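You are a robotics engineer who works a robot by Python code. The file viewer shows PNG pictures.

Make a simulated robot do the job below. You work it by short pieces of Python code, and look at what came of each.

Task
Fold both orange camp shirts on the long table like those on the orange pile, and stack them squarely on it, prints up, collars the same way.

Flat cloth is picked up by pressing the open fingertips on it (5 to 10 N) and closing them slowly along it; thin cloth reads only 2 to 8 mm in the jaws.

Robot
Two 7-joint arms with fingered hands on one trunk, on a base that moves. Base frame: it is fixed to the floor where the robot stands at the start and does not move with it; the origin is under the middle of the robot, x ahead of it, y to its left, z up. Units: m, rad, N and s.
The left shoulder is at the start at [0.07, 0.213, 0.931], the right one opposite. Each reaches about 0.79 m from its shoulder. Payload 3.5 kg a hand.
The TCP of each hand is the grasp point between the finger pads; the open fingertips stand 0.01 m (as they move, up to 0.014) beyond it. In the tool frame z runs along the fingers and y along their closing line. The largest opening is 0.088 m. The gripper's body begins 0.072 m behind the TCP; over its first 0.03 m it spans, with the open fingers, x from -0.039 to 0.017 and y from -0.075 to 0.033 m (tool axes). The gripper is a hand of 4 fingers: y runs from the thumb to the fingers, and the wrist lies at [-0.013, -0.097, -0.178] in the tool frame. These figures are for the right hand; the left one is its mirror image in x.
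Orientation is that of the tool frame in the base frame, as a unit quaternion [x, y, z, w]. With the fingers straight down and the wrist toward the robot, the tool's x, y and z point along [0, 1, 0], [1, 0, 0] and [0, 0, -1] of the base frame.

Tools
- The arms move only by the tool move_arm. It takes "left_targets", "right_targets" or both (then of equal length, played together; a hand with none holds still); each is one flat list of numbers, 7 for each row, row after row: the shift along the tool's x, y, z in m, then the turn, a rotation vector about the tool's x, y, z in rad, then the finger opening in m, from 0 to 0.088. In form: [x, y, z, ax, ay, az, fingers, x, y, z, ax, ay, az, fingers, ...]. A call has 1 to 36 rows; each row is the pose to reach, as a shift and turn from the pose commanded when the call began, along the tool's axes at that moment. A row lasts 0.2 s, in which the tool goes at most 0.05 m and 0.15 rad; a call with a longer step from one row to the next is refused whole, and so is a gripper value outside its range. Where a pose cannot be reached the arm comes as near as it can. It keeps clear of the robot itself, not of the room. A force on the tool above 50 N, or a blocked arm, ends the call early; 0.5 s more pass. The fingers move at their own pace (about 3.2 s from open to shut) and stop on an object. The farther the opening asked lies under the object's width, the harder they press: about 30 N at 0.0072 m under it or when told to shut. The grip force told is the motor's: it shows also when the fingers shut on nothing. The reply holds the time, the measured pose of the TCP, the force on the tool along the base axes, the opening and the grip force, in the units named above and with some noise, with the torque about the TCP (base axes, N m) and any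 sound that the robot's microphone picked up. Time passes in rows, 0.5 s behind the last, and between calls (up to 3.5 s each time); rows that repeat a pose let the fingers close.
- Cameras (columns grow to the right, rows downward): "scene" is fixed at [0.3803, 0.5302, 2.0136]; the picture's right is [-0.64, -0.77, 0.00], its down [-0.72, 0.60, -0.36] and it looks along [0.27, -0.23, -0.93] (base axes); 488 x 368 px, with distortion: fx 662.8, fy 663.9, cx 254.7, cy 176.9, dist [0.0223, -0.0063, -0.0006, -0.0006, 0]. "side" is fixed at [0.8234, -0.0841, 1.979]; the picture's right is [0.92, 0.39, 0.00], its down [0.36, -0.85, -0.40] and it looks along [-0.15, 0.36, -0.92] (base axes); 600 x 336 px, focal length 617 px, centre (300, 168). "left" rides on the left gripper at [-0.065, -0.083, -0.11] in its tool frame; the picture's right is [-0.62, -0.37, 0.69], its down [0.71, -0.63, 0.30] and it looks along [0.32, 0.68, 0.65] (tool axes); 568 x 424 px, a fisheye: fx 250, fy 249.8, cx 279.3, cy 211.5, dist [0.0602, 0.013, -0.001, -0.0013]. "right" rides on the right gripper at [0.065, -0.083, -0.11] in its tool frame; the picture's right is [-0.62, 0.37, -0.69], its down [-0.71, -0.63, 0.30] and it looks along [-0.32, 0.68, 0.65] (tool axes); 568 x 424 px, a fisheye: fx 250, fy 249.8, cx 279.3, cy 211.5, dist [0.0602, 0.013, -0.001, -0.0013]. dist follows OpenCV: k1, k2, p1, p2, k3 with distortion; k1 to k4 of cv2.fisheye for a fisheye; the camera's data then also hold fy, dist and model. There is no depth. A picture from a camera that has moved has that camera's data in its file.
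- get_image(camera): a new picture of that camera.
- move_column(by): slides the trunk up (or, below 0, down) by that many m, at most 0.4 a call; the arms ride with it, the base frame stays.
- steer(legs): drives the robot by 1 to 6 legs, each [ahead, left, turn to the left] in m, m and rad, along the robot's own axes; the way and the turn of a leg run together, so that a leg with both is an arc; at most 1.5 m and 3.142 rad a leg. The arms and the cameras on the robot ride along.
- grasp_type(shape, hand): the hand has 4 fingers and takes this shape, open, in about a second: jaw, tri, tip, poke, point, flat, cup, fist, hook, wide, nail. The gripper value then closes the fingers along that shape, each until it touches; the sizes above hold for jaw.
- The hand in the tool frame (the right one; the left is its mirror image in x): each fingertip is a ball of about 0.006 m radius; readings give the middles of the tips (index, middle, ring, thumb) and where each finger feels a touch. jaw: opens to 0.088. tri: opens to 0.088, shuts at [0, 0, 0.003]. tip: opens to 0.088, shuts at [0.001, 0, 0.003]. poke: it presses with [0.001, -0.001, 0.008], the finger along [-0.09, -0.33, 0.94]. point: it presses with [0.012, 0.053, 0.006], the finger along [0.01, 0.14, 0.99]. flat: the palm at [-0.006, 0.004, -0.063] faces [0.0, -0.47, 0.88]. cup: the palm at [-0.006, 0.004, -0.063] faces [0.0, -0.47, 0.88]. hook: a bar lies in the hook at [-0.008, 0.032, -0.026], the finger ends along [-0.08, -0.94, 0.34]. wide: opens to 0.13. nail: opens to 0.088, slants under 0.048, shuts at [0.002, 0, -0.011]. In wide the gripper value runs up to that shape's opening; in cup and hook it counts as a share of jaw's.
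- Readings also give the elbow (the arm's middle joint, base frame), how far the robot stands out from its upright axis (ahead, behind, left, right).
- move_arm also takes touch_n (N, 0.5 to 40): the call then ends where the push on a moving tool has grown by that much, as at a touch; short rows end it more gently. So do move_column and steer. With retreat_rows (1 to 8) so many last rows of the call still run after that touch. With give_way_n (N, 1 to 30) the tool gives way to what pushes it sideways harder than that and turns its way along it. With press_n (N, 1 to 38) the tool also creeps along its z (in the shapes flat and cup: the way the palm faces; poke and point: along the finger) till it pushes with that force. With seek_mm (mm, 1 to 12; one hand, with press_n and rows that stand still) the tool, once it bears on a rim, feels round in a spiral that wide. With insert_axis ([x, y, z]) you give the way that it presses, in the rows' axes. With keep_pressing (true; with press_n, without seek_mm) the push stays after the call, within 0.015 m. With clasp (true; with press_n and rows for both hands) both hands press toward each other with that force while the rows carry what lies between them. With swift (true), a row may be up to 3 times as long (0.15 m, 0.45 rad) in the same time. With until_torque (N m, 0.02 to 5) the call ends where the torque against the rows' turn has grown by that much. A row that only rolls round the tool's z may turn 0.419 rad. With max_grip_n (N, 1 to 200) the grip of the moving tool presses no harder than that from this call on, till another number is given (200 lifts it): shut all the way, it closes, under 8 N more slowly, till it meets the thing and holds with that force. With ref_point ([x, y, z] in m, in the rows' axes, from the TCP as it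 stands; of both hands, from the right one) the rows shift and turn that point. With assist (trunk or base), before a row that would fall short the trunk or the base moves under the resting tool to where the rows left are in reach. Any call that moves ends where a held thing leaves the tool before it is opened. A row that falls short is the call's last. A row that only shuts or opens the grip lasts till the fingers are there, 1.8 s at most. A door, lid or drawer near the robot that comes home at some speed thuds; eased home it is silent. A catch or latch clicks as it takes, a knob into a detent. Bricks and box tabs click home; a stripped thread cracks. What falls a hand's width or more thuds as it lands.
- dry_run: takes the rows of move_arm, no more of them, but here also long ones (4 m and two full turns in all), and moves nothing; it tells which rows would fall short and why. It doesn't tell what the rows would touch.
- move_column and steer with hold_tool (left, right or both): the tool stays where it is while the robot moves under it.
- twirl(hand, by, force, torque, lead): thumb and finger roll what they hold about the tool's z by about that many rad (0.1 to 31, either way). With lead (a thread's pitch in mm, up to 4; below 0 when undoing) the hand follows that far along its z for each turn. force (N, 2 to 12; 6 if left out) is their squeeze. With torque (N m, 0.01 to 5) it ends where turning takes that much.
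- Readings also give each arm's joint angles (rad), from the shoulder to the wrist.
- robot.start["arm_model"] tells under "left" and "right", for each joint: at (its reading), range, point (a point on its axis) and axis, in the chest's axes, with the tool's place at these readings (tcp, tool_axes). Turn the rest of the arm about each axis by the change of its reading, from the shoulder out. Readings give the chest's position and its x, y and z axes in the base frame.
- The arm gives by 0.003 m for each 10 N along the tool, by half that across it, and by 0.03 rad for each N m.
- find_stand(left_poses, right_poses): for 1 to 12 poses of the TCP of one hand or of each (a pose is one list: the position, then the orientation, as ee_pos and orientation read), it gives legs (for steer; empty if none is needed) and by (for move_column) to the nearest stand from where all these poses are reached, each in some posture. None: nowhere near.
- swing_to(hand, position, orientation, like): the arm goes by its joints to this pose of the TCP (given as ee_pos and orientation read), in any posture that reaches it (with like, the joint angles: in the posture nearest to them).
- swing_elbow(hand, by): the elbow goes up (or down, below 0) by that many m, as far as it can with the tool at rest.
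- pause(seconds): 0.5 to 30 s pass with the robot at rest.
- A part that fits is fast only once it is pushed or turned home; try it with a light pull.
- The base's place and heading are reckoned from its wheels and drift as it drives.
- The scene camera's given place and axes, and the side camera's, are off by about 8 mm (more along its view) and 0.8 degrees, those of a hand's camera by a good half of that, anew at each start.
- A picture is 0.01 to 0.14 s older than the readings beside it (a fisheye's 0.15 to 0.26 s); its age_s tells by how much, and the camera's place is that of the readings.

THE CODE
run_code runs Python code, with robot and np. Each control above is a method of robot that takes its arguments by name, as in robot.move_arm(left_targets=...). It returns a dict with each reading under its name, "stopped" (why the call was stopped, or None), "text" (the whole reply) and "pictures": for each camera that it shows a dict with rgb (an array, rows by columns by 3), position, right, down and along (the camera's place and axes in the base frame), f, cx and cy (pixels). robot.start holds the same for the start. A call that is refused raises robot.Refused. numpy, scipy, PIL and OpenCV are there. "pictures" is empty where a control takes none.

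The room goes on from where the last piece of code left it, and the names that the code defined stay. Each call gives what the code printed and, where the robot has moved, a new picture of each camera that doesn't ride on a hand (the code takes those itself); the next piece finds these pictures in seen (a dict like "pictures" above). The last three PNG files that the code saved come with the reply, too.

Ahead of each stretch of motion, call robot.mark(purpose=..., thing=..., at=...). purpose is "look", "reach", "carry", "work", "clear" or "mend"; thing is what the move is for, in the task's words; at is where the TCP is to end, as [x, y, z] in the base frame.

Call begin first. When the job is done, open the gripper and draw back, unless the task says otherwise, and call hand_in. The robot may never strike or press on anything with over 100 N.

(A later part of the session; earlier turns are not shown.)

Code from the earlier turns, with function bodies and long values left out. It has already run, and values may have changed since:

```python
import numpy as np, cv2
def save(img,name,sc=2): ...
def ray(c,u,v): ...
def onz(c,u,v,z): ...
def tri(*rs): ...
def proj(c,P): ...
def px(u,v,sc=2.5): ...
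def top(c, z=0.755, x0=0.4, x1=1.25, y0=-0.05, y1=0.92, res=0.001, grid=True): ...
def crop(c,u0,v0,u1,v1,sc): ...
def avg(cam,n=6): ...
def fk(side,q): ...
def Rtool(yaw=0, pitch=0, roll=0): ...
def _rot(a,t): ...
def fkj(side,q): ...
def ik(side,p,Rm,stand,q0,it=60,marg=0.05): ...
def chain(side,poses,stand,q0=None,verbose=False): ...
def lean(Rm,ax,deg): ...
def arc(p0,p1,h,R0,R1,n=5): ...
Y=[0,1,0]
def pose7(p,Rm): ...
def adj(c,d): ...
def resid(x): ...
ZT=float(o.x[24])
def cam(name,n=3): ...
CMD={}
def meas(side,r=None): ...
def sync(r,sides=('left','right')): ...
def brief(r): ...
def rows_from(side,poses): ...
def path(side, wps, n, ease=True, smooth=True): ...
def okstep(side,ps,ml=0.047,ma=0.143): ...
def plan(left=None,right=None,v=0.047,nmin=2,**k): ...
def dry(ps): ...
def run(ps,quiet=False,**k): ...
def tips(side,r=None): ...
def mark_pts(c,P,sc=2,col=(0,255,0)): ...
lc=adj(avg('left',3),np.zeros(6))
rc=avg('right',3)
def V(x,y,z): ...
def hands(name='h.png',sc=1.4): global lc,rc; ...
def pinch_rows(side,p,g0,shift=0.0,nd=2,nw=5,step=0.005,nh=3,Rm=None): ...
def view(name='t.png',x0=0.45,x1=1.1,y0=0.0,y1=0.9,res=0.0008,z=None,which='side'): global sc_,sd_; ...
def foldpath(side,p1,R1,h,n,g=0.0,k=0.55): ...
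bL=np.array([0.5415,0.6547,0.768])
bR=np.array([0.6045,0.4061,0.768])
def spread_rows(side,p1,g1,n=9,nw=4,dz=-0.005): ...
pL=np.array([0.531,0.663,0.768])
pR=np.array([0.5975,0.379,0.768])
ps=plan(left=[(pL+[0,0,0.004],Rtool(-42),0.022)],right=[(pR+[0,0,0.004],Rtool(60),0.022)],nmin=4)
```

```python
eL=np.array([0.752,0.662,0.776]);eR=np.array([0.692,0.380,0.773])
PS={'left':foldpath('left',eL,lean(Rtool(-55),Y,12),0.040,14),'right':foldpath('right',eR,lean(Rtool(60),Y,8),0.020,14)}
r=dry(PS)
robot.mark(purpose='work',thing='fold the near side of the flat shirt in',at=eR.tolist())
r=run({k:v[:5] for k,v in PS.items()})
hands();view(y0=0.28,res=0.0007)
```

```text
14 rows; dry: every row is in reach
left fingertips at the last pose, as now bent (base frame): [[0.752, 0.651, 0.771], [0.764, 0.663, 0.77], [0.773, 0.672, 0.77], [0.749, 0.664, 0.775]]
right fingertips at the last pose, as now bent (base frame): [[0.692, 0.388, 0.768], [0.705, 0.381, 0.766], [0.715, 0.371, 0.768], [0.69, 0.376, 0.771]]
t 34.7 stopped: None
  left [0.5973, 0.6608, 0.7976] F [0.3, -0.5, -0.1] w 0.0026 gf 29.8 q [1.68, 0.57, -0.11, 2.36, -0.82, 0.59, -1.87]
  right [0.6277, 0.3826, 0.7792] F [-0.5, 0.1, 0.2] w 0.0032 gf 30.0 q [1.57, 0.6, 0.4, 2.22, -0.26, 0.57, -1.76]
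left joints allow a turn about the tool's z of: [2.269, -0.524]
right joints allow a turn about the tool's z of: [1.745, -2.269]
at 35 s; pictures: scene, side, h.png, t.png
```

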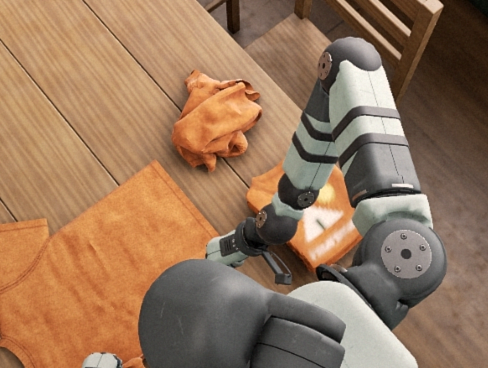

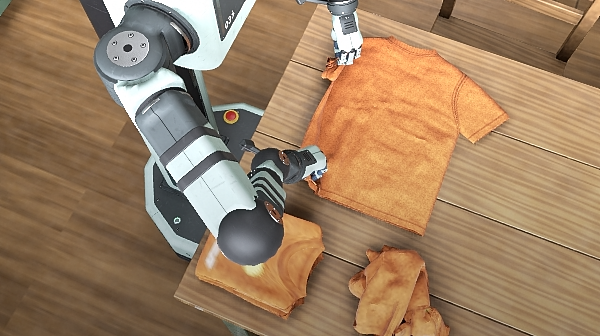

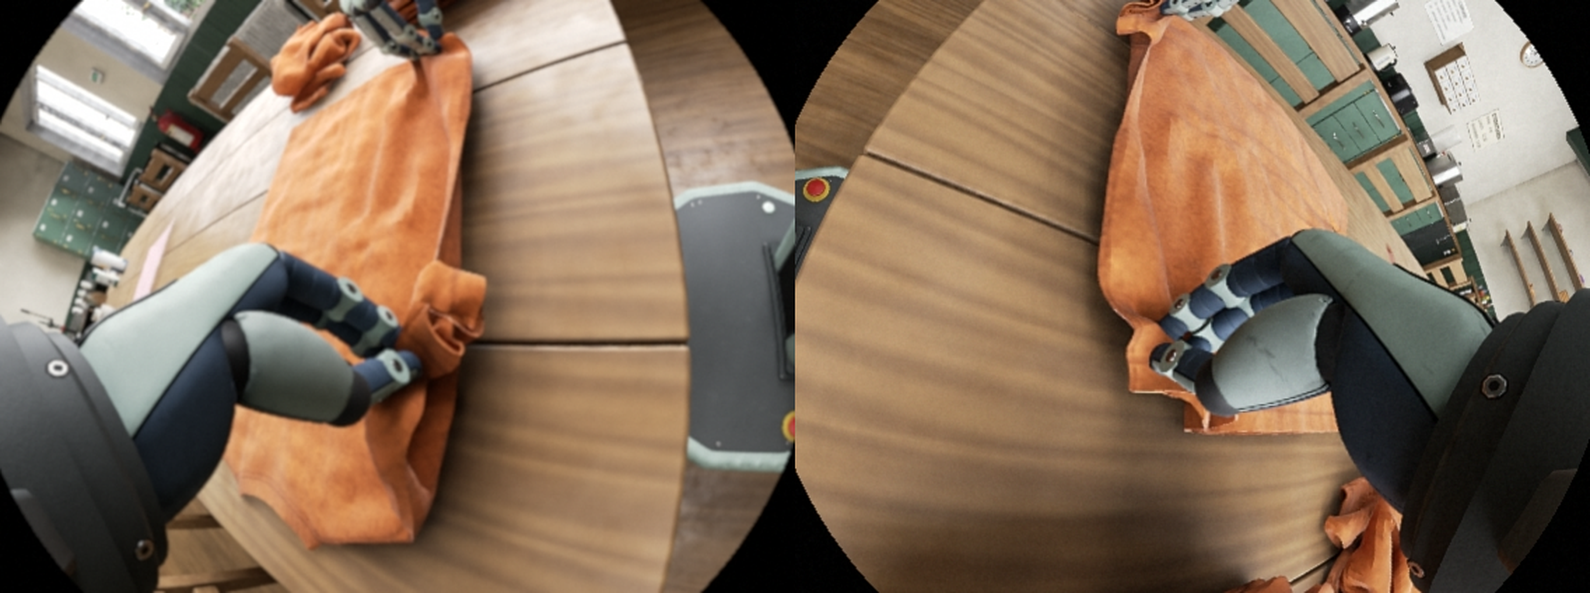

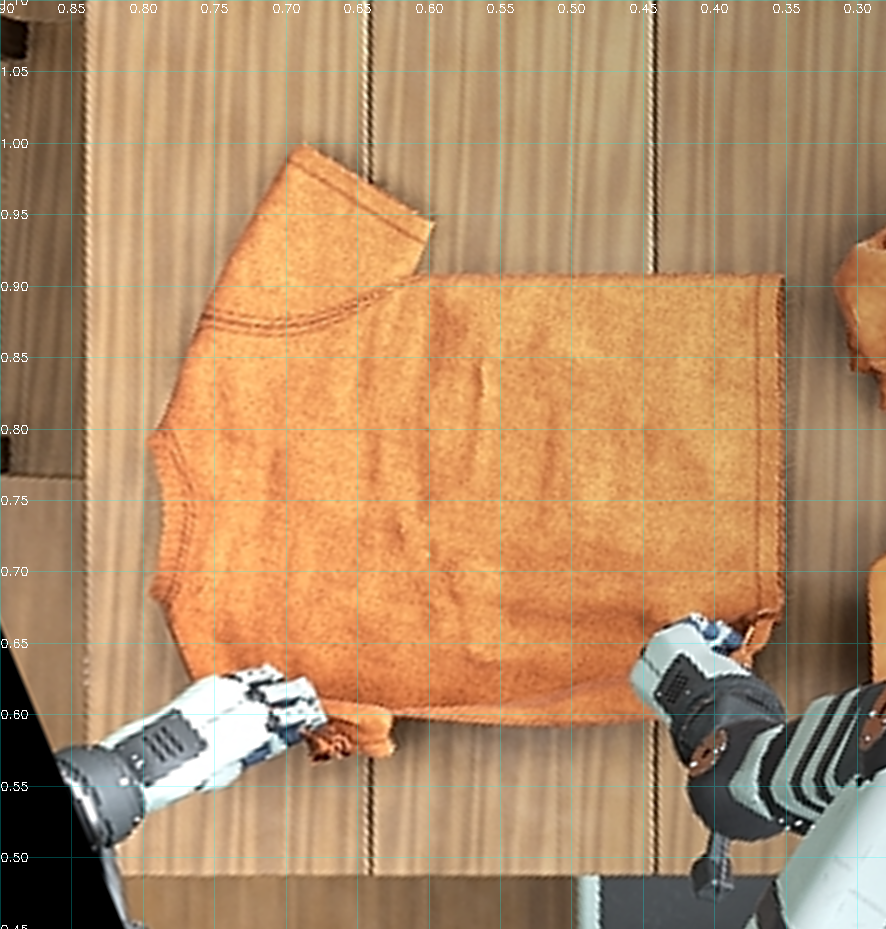

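```python
save(np.hstack([crop(lc,220,0,380,140,5)[:700],crop(rc,190,180,350,340,5)[:700]]),'a.png',1)
for ln in (45,55,65,75):
    P2=plan(left=[(np.array([0.68,0.662,0.808]),lean(Rtool(-55),Y,18),0),(np.array([0.76,0.662,0.785]),lean(Rtool(-62),Y,35),0)],right=[(np.array([0.66,0.381,0.787]),lean(Rtool(65),Y,ln*0.55),0),(np.array([0.695,0.38,0.783]),lean(Rtool(70),Y,ln),0)],v=0.025)
    r=dry(P2)
```

```text
8 rows; dry: every row is in reach
left fingertips at the last pose, as now bent (base frame): [[0.758, 0.651, 0.78], [0.766, 0.66, 0.775], [0.777, 0.672, 0.77], [0.757, 0.664, 0.785]]
right fingertips at the last pose, as now bent (base frame): [[0.692, 0.389, 0.78], [0.702, 0.382, 0.77], [0.712, 0.374, 0.763], [0.694, 0.376, 0.782]]
8 rows; dry: every row is in reach
left fingertips at the last pose, as now bent (base frame): [[0.758, 0.651, 0.78], [0.766, 0.66, 0.775], [0.777, 0.672, 0.77], [0.757, 0.664, 0.785]]
right fingertips at the last pose, as now bent (base frame): [[0.692, 0.389, 0.781], [0.7, 0.382, 0.769], [0.709, 0.374, 0.761], [0.694, 0.376, 0.782]]
10 rows; dry: every row is in reach
left fingertips at the last pose, as now bent (base frame): [[0.758, 0.651, 0.78], [0.766, 0.66, 0.775], [0.777, 0.672, 0.77], [0.757, 0.664, 0.785]]
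right fingertips at the last pose, as now bent (base frame): [[0.692, 0.389, 0.782], [0.698, 0.382, 0.768], [0.705, 0.374, 0.759], [0.695, 0.376, 0.782]]
11 rows; dry: every row is in reach
left fingertips at the last pose, as now bent (base frame): [[0.758, 0.651, 0.78], [0.766, 0.66, 0.775], [0.777, 0.672, 0.77], [0.757, 0.664, 0.785]]
right fingertips at the last pose, as now bent (base frame): [[0.692, 0.389, 0.782], [0.696, 0.382, 0.768], [0.701, 0.374, 0.757], [0.695, 0.376, 0.783]]
at 35 s; pictures: scene, side, a.png
```

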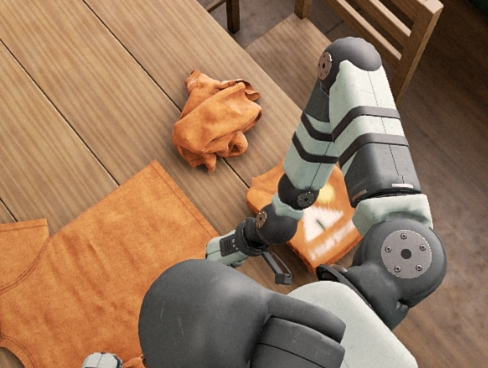

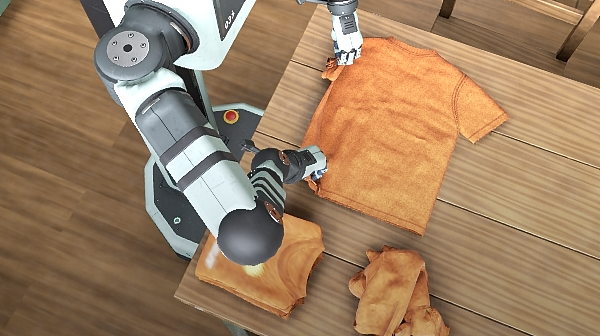

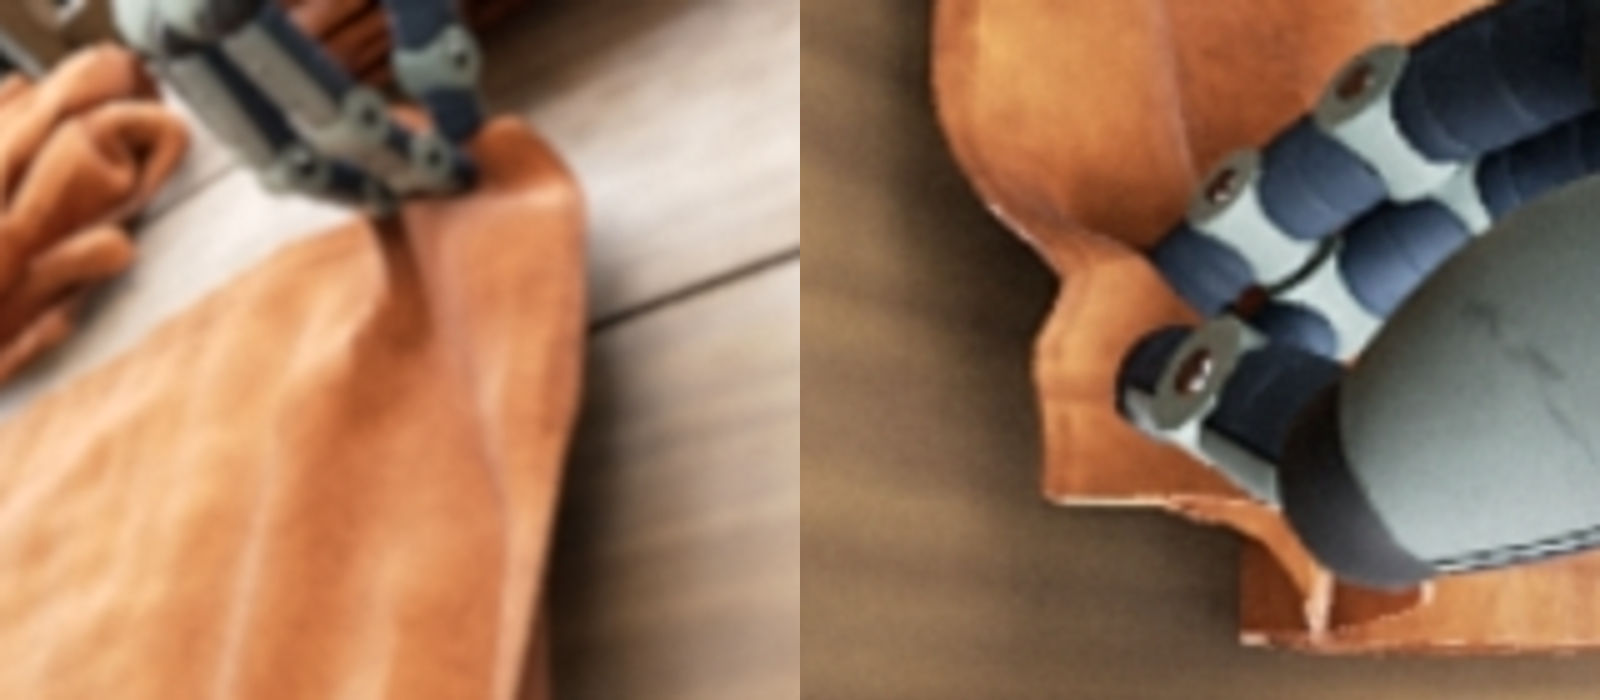

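```python
P2=plan(left=[(np.array([0.68,0.662,0.803]),lean(Rtool(-55),Y,22),0),(np.array([0.752,0.660,0.786]),lean(Rtool(-62),Y,50),0)],right=[(np.array([0.658,0.381,0.784]),lean(Rtool(65),Y,38),0),(np.array([0.694,0.38,0.785]),lean(Rtool(70),Y,70),0)],v=0.025)
r=dry(P2)
if 'every row' in r['text']:
    r=run(P2);hands();view(y0=0.28,res=0.0007)
    save(np.hstack([top(lc,ZT+0.006,0.6,0.93,0.5,0.83,0.0005),top(rc,ZT+0.006,0.6,0.93,0.3,0.63,0.0005)]),'a.png',1)
```

```text
11 rows; dry: every row is in reach
left fingertips at the last pose, as now bent (base frame): [[0.749, 0.649, 0.781], [0.756, 0.658, 0.775], [0.765, 0.67, 0.767], [0.75, 0.662, 0.787]]
right fingertips at the last pose, as now bent (base frame): [[0.691, 0.389, 0.784], [0.696, 0.382, 0.77], [0.702, 0.374, 0.76], [0.694, 0.376, 0.785]]
t 37.5 stopped: None
  left [0.7515, 0.6608, 0.7834] F [0.3, -4.1, 0.5] w 0.0019 gf 29.7 q [1.46, 0.29, 0.23, 0.97, -0.48, -1.08, -0.72]
  right [0.6948, 0.3783, 0.7819] F [-0.9, 0.9, 0.6] w 0.0026 gf 29.9 q [1.25, 0.22, 0.61, 0.83, 0.04, -1.38, -0.98]
left joints allow a turn about the tool's z of: [0.175, -2.269]
right joints allow a turn about the tool's z of: [1.92, 0.0]
at 38 s; pictures: scene, side, h.png, t.png, a.png
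```

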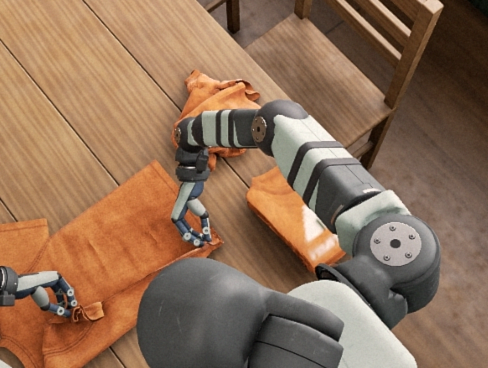

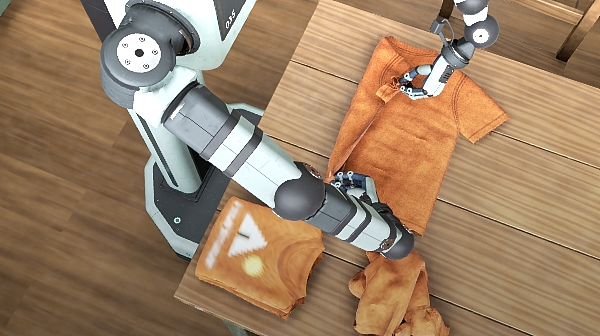

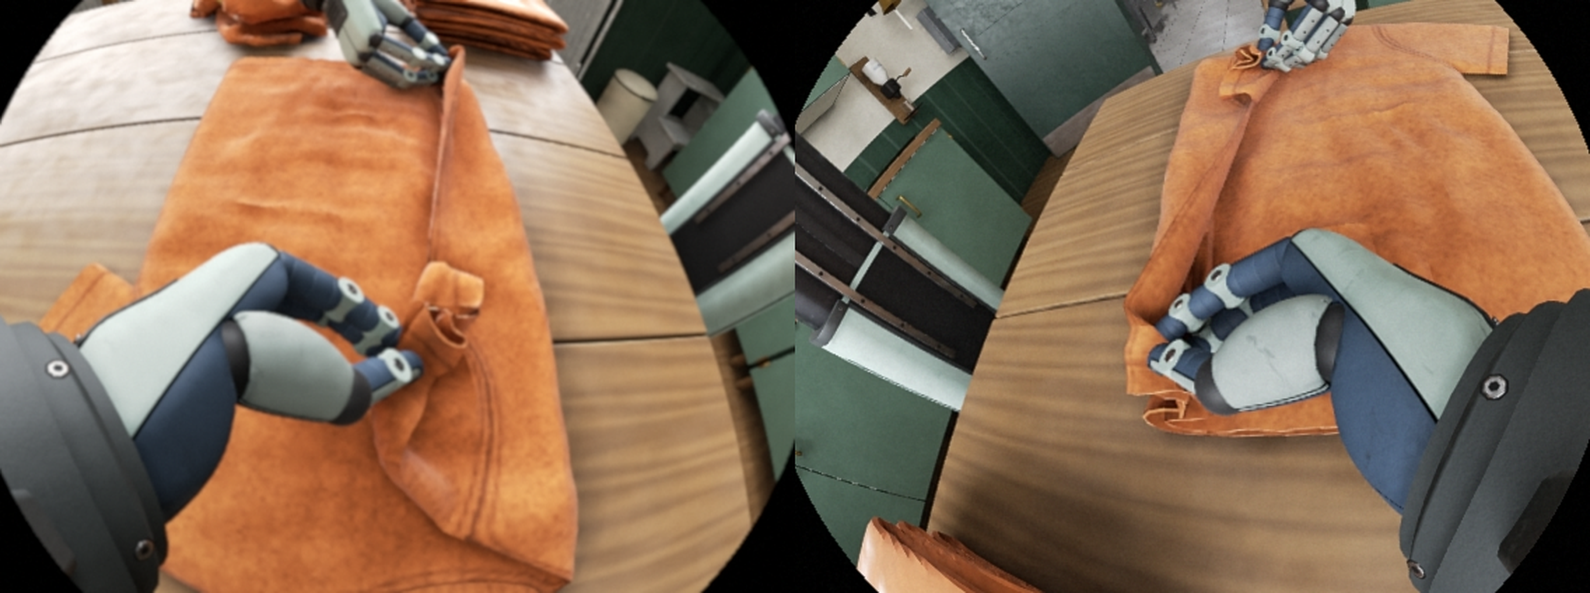

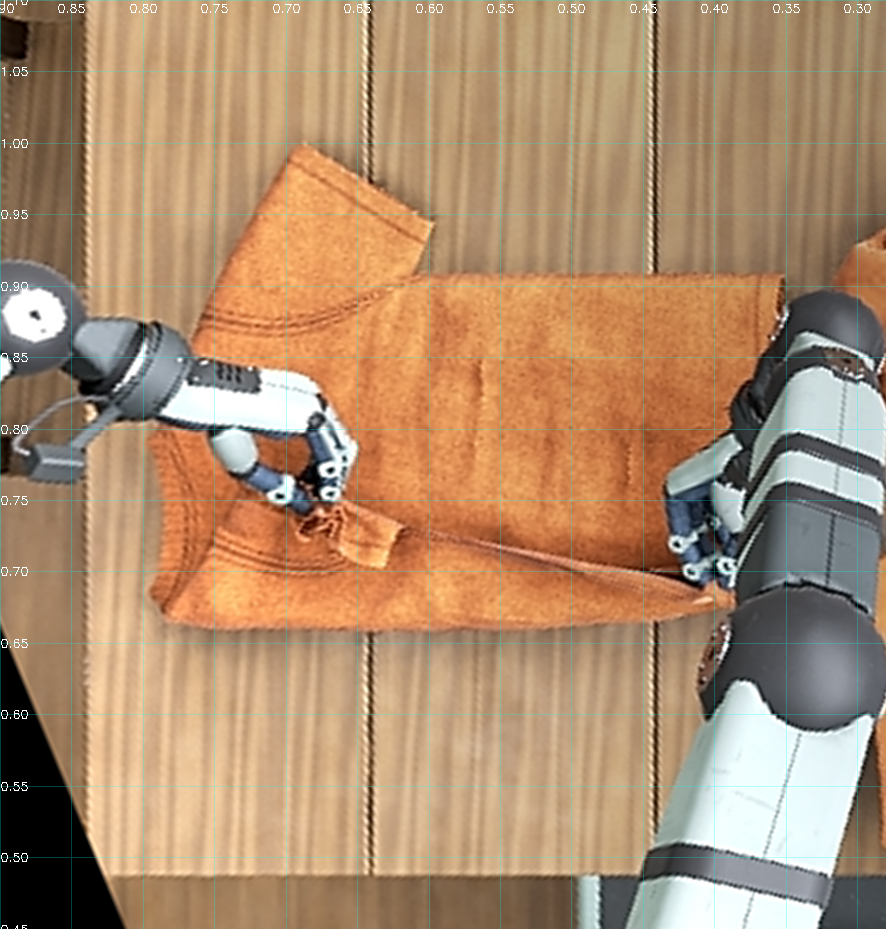

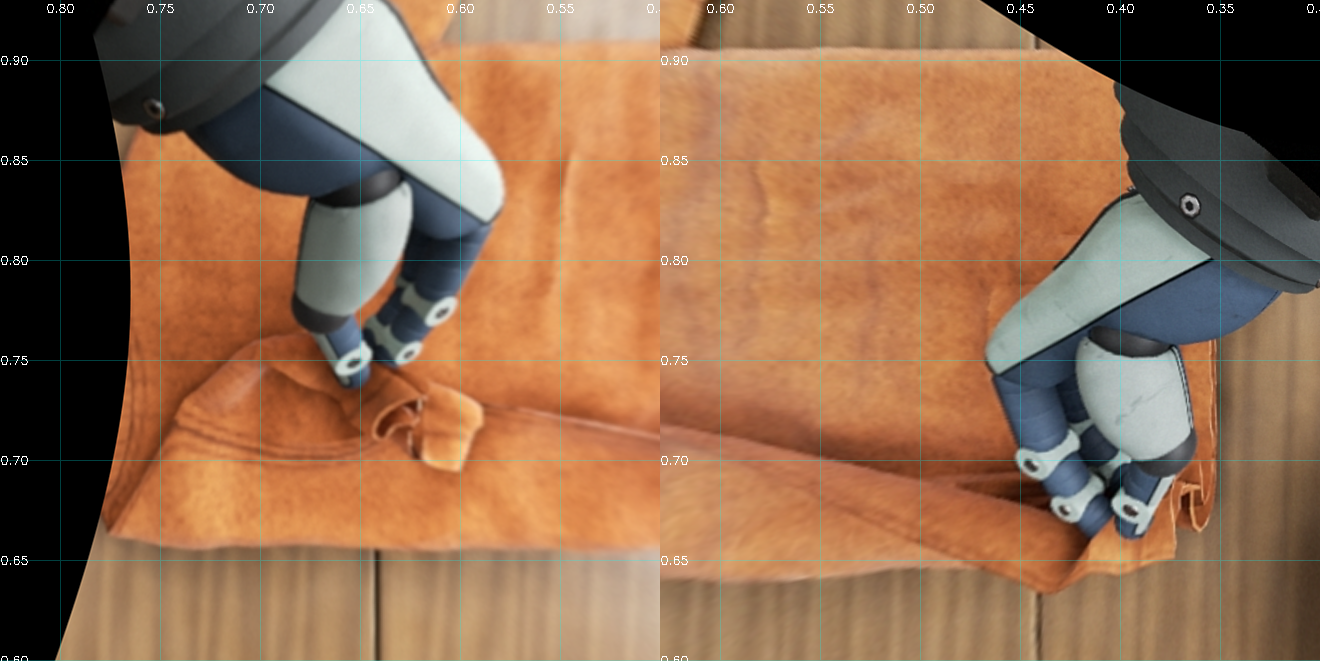

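```python
cL,cR=CMD['left'],CMD['right']
def rel(c,d0,g=0.018,n=4):
    return [(c[0]+np.array(d0)*min(1,(i+1)/2),c[1],0 if i<1 else g*min(1,i/(n-2))) for i in range(n+1)]
robot.mark(purpose='clear',thing='near side of the flat shirt',at=[0.75,0.38,0.82])
r=run({'left':rel(cL,[0.002,0,-0.003]),'right':rel(cR,[0.008,0,-0.001])})
hL=V(0.9665,0.674,0.776);hR=V(0.890,0.374,0.776)
ps=plan(left=[(cL[0]+[0.03,0,0.018],cL[1],0.022),(np.array([0.88,0.67,0.83]),lean(Rtool(-45),Y,15),0.022),(hL+[0,0,0.02],Rtool(-30),0.022)],
        right=[(cR[0]+[0.035,0,0.012],cR[1],0.022),(np.array([0.81,0.378,0.83]),lean(Rtool(35),Y,25),0.022),(hR+[0,0,0.02],Rtool(5),0.022)])
r=dry(ps)
if 'every row' in r['text']:
    robot.mark(purpose='reach',thing='far sleeve and hem corner of the flat shirt',at=hR.tolist())
    r=run(ps);hands();view(y0=0.28,res=0.0007)
    save(np.hstack([top(lc,ZT+0.003,0.8,1.05,0.55,0.8,0.0004),top(rc,ZT+0.003,0.72,0.97,0.28,0.53,0.0004)]),'a.png',1)
```

```text
t 39.4 stopped: None
  left [0.7536, 0.6605, 0.7801] F [0.3, -3.9, 0.8] w 0.018 gf 9.7 q [1.44, 0.29, 0.24, 0.94, -0.48, -1.09, -0.72]
  right [0.7032, 0.3794, 0.783] F [-0.7, 0.9, 6.9] w 0.0192 gf 0.0 q [1.23, 0.2, 0.62, 0.76, 0.04, -1.43, -0.97]
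left joints allow a turn about the tool's z of: [0.175, -2.094]
right joints allow a turn about the tool's z of: [1.92, 0.0]
16 rows; dry: every row is in reach
left fingertips at the last pose, as now bent (base frame): [[0.968, 0.666, 0.792], [0.978, 0.677, 0.792], [0.984, 0.689, 0.793], [0.957, 0.677, 0.794]]
right fingertips at the last pose, as now bent (base frame): [[0.901, 0.378, 0.791], [0.902, 0.364, 0.791], [0.905, 0.35, 0.794], [0.871, 0.371, 0.792]]
t 43.9 stopped: None
  left [0.9627, 0.6754, 0.7938] F [0.3, -0.2, -0.1] w 0.0223 gf 0.2 q [1.63, 0.2, 0.13, 1.07, -0.27, -0.06, -0.67]
  right [0.886, 0.3724, 0.7936] F [-0.4, -0.2, 0.2] w 0.0223 gf 0.0 q [1.71, 0.16, 0.52, 1.56, 0.38, 0.49, -0.28]
left joints allow a turn about the tool's z of: [0.524, -1.396]
right joints allow a turn about the tool's z of: [1.222, -1.92]
at 44 s; pictures: scene, side, h.png, t.png, a.png
```

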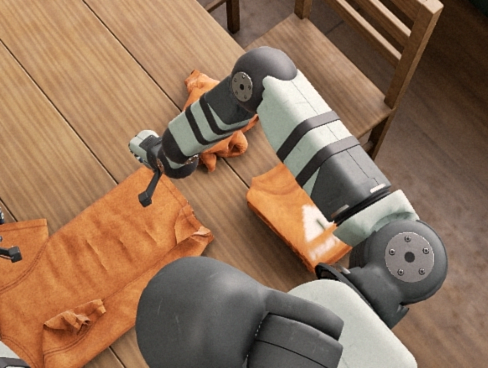

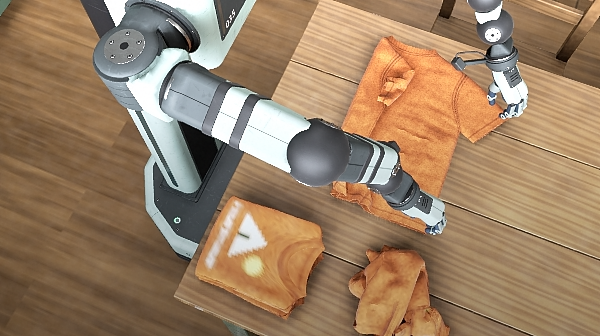

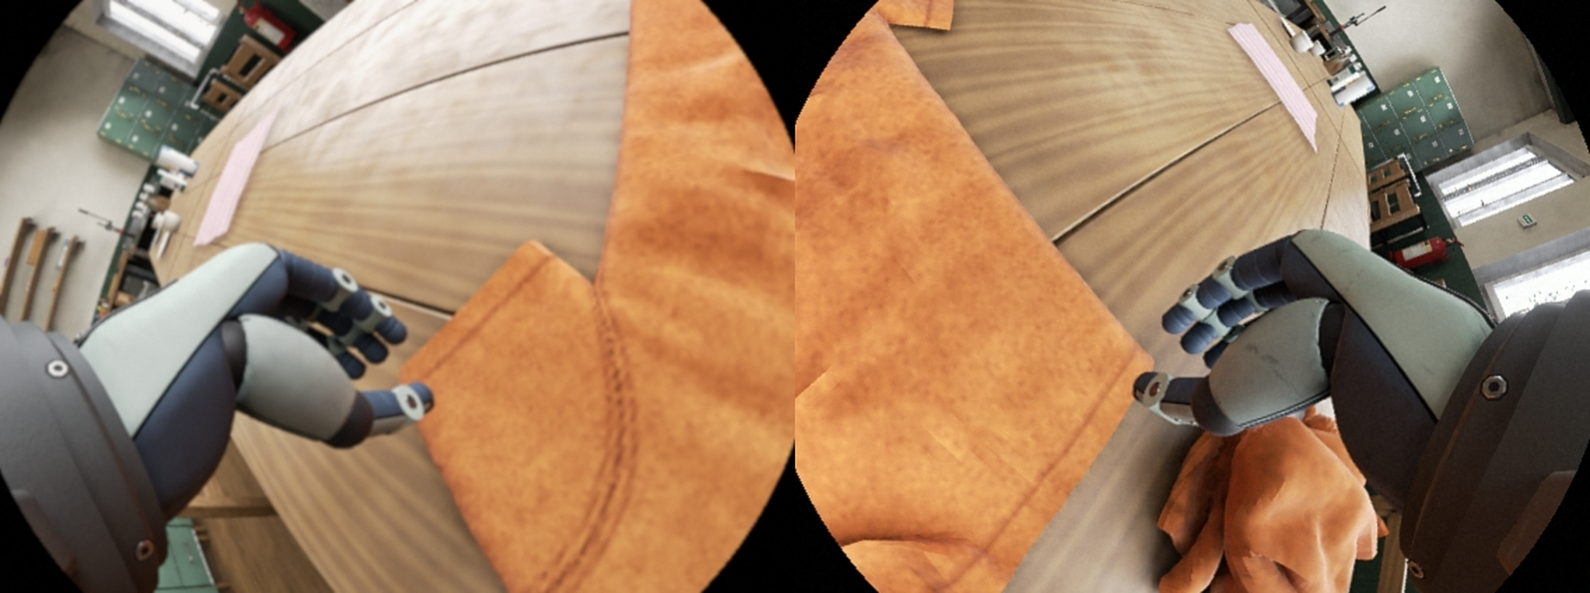

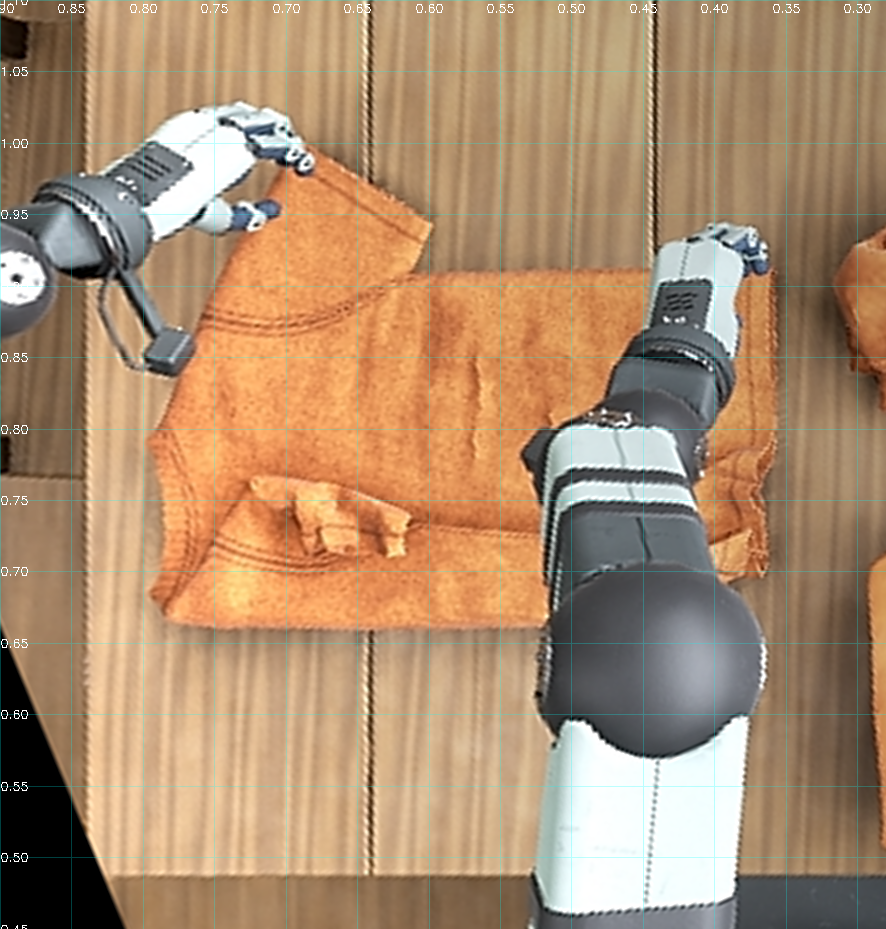

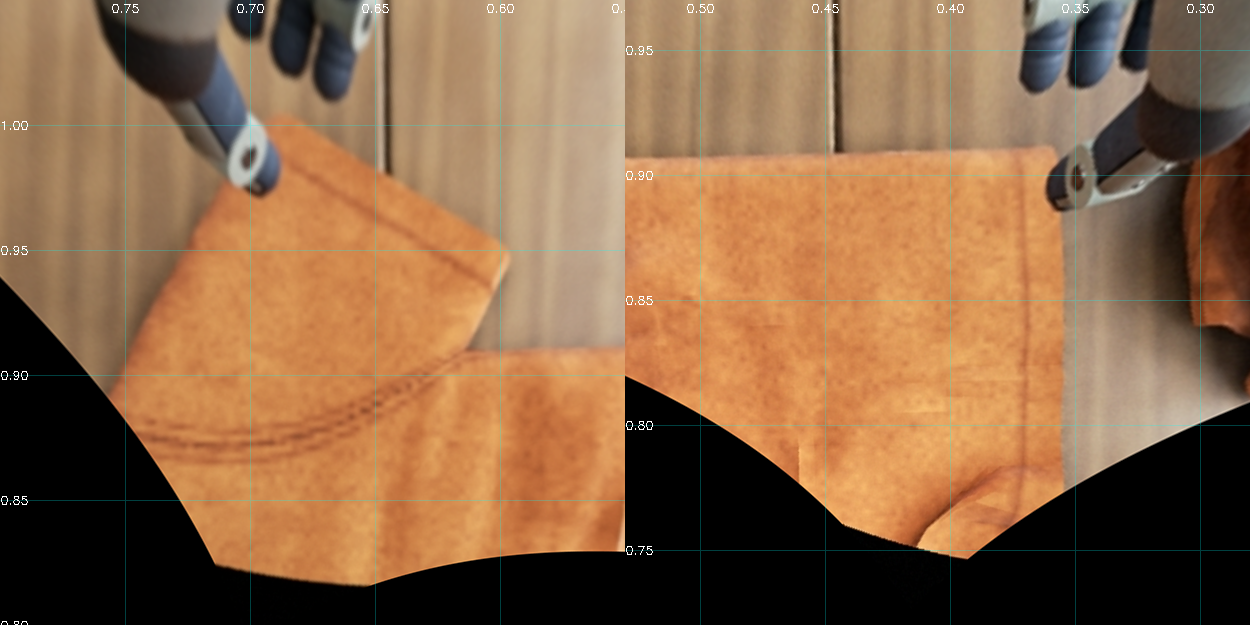

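```python
sc_=cam('scene',5);save(top(sc_,ZT+0.006,0.6,1.0,0.3,0.8,0.0004),'b.png',1)
save(crop(sc_,140,180,240,280,9),'c.png',1)
```

```text
at 44 s; pictures: b.png, c.png
```

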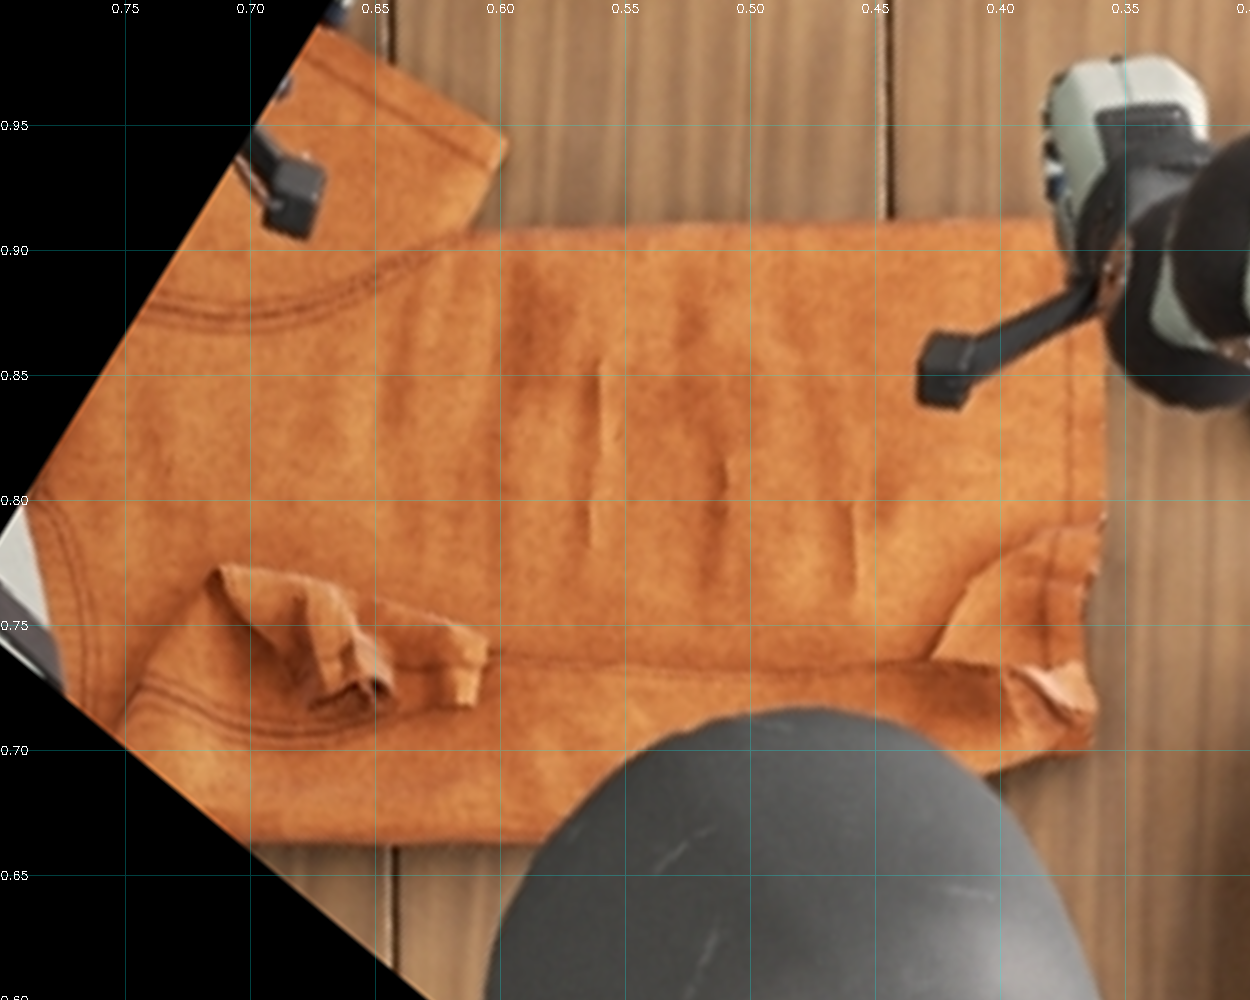

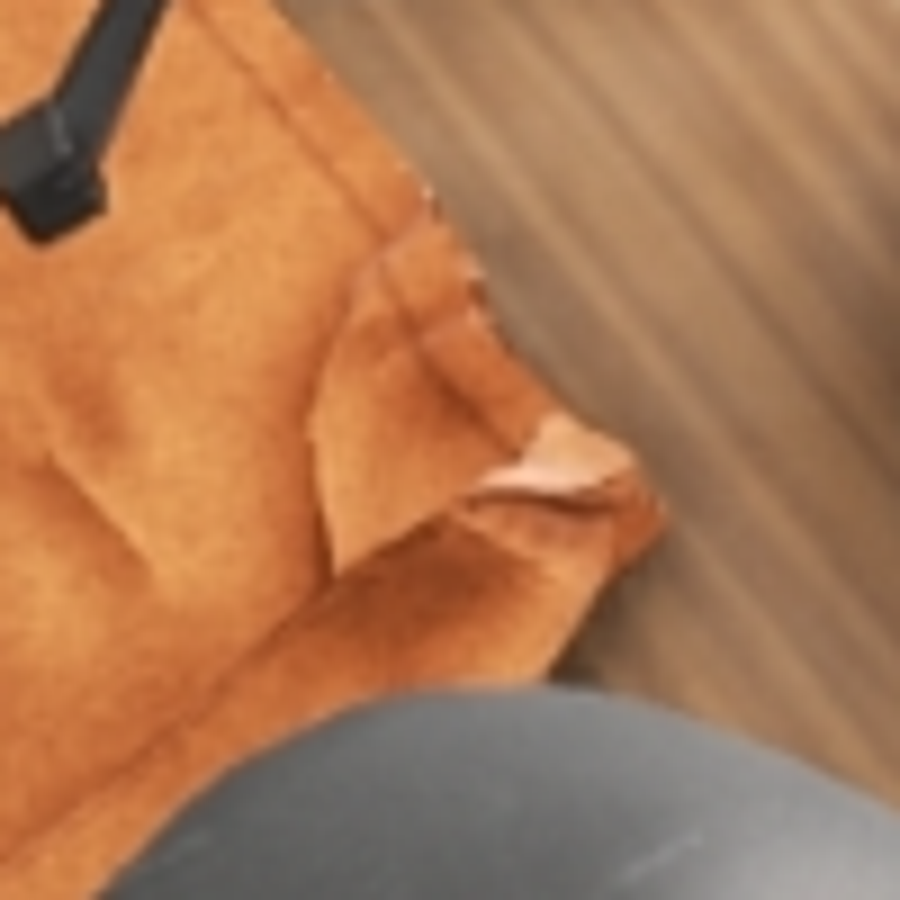

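```python
pL=np.array([0.968,0.6765,0.765]);pR=np.array([0.890,0.378,0.765])
robot.mark(purpose='reach',thing='far sleeve and hem corner of the flat shirt',at=pR.tolist())
r=run({'left':pinch_rows('left',pL,0.022,-0.007,nd=3,nw=4,step=0.0045),'right':pinch_rows('right',pR,0.022,-0.008,nd=3,nw=4,step=0.0045)},press_n=7)
hands();save(np.hstack([crop(lc,200,150,380,330,4),crop(rc,200,170,380,350,4)]),'a.png',1)
```

```text
t 47.4 stopped: None
  left [0.964, 0.6792, 0.7597] F [0.0, -1.4, 8.1] w 0.0036 gf 30.0 q [1.48, 0.2, 0.15, 0.89, -0.3, -0.09, -0.66]
  right [0.8838, 0.3756, 0.7571] F [0.0, -0.6, 7.4] w 0.0046 gf 30.3 q [1.6, 0.12, 0.5, 1.45, 0.34, 0.51, -0.29]
left joints allow a turn about the tool's z of: [0.349, -1.396]
right joints allow a turn about the tool's z of: [1.222, -1.745]
at 47 s; pictures: scene, side, h.png, a.png
```

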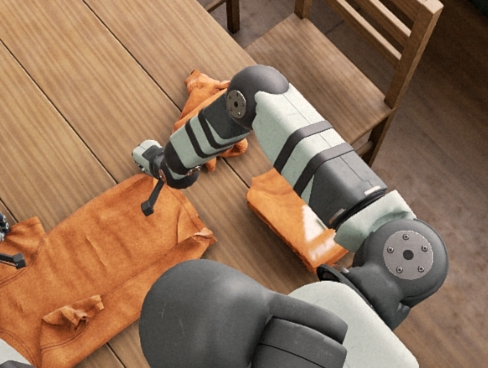

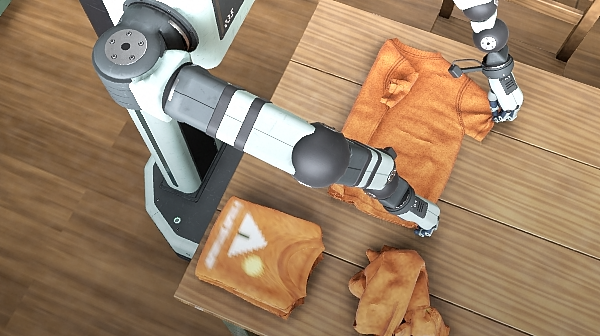

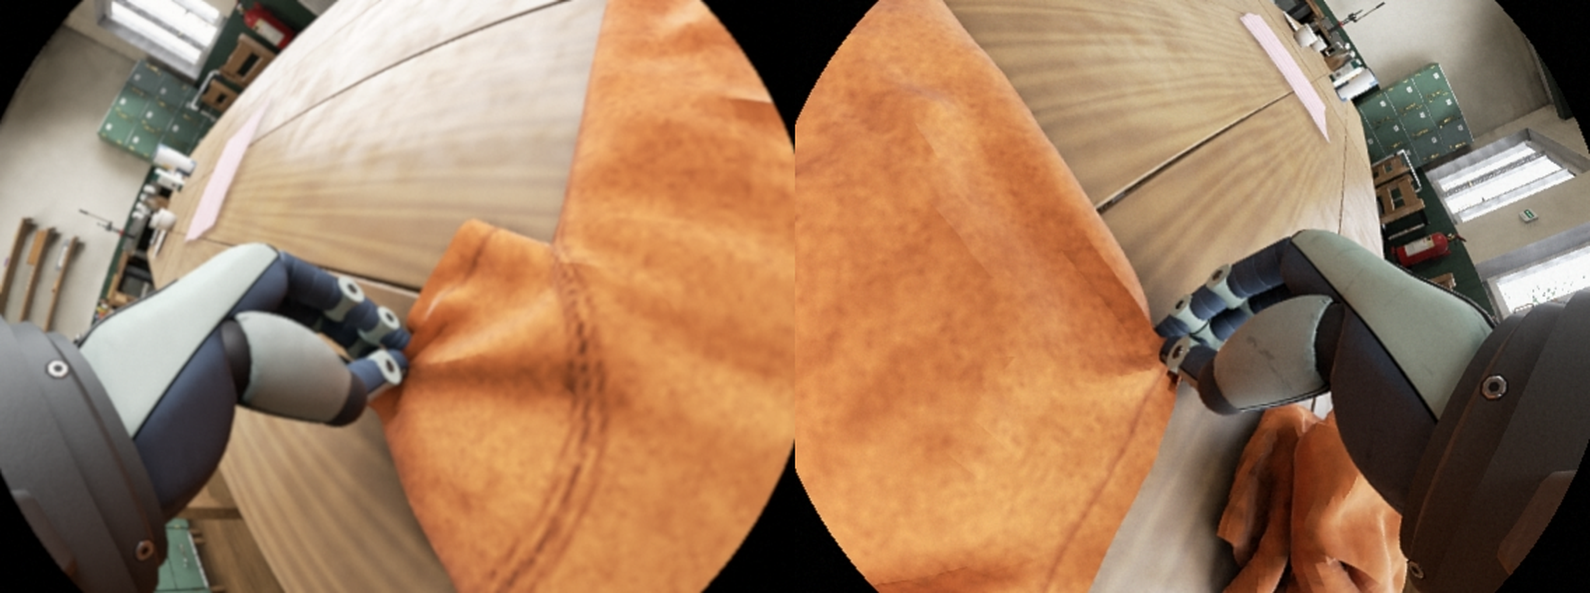

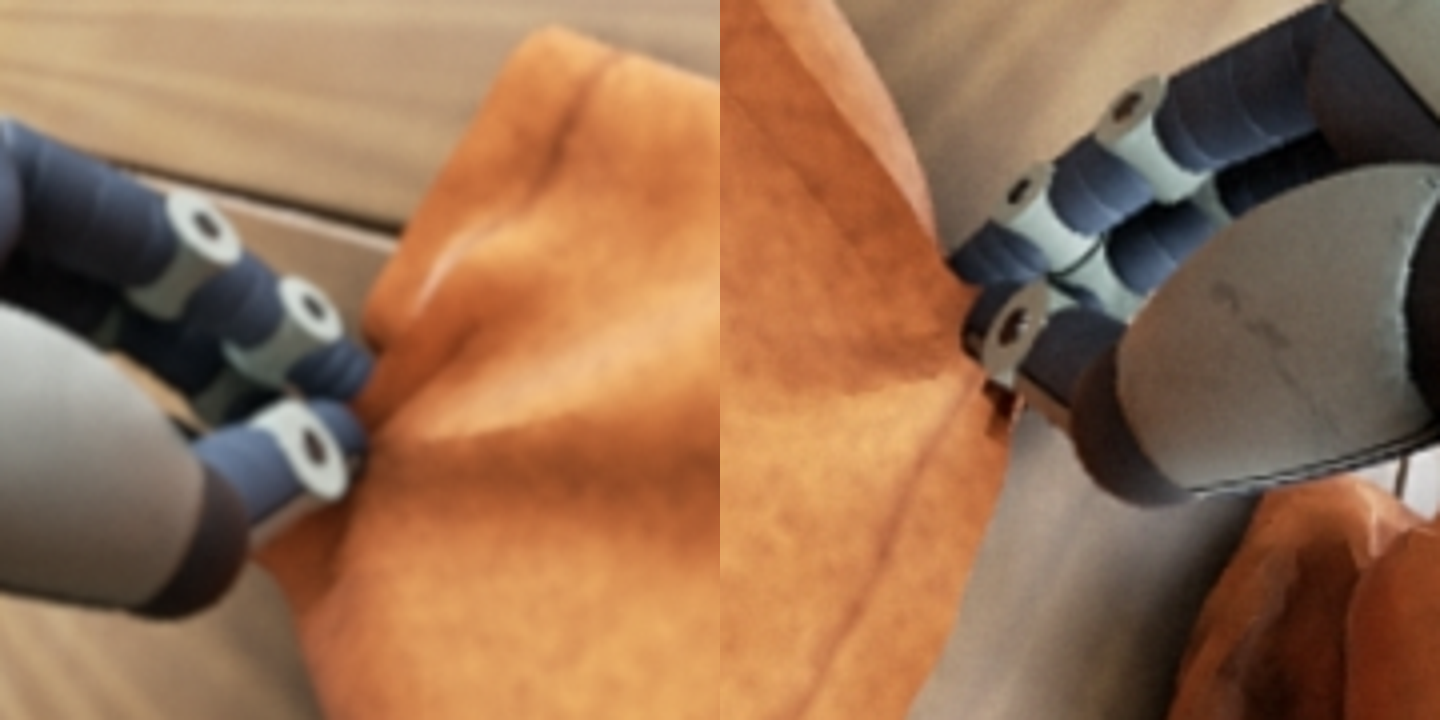

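```python
eL=np.array([0.728,0.680,0.790]);eR=np.array([0.800,0.376,0.775])
PS={'left':foldpath('left',eL,lean(Rtool(-20),Y,-30),0.050,14),'right':foldpath('right',eR,lean(Rtool(5),Y,-35),0.022,14)}
r=dry(PS)
if 'every row' in r['text']:
    robot.mark(purpose='work',thing='fold the far side of the flat shirt in',at=eR.tolist())
    r=run({k:v[:7] for k,v in PS.items()})
    hands();view(y0=0.28,res=0.0007)
```

```text
14 rows; dry: every row is in reach
left fingertips at the last pose, as now bent (base frame): [[0.732, 0.674, 0.787], [0.736, 0.688, 0.791], [0.736, 0.703, 0.792], [0.727, 0.683, 0.789]]
right fingertips at the last pose, as now bent (base frame): [[0.806, 0.382, 0.773], [0.805, 0.365, 0.774], [0.803, 0.352, 0.774], [0.799, 0.375, 0.775]]
t 49.8 stopped: None
  left [0.8444, 0.6818, 0.8211] F [0.3, 0.6, -0.4] w 0.0024 gf 30.2 q [1.82, 0.33, 0.01, 1.85, -0.57, 0.7, -1.05]
  right [0.8406, 0.375, 0.7845] F [-0.3, -0.1, 0.1] w 0.0 gf 29.8 q [1.61, 0.13, 0.45, 1.78, 0.3, 1.09, -0.23]
left joints allow a turn about the tool's z of: [2.967, -0.698]
right joints allow a turn about the tool's z of: [2.269, -3.84]
at 50 s; pictures: scene, side, h.png, t.png
```

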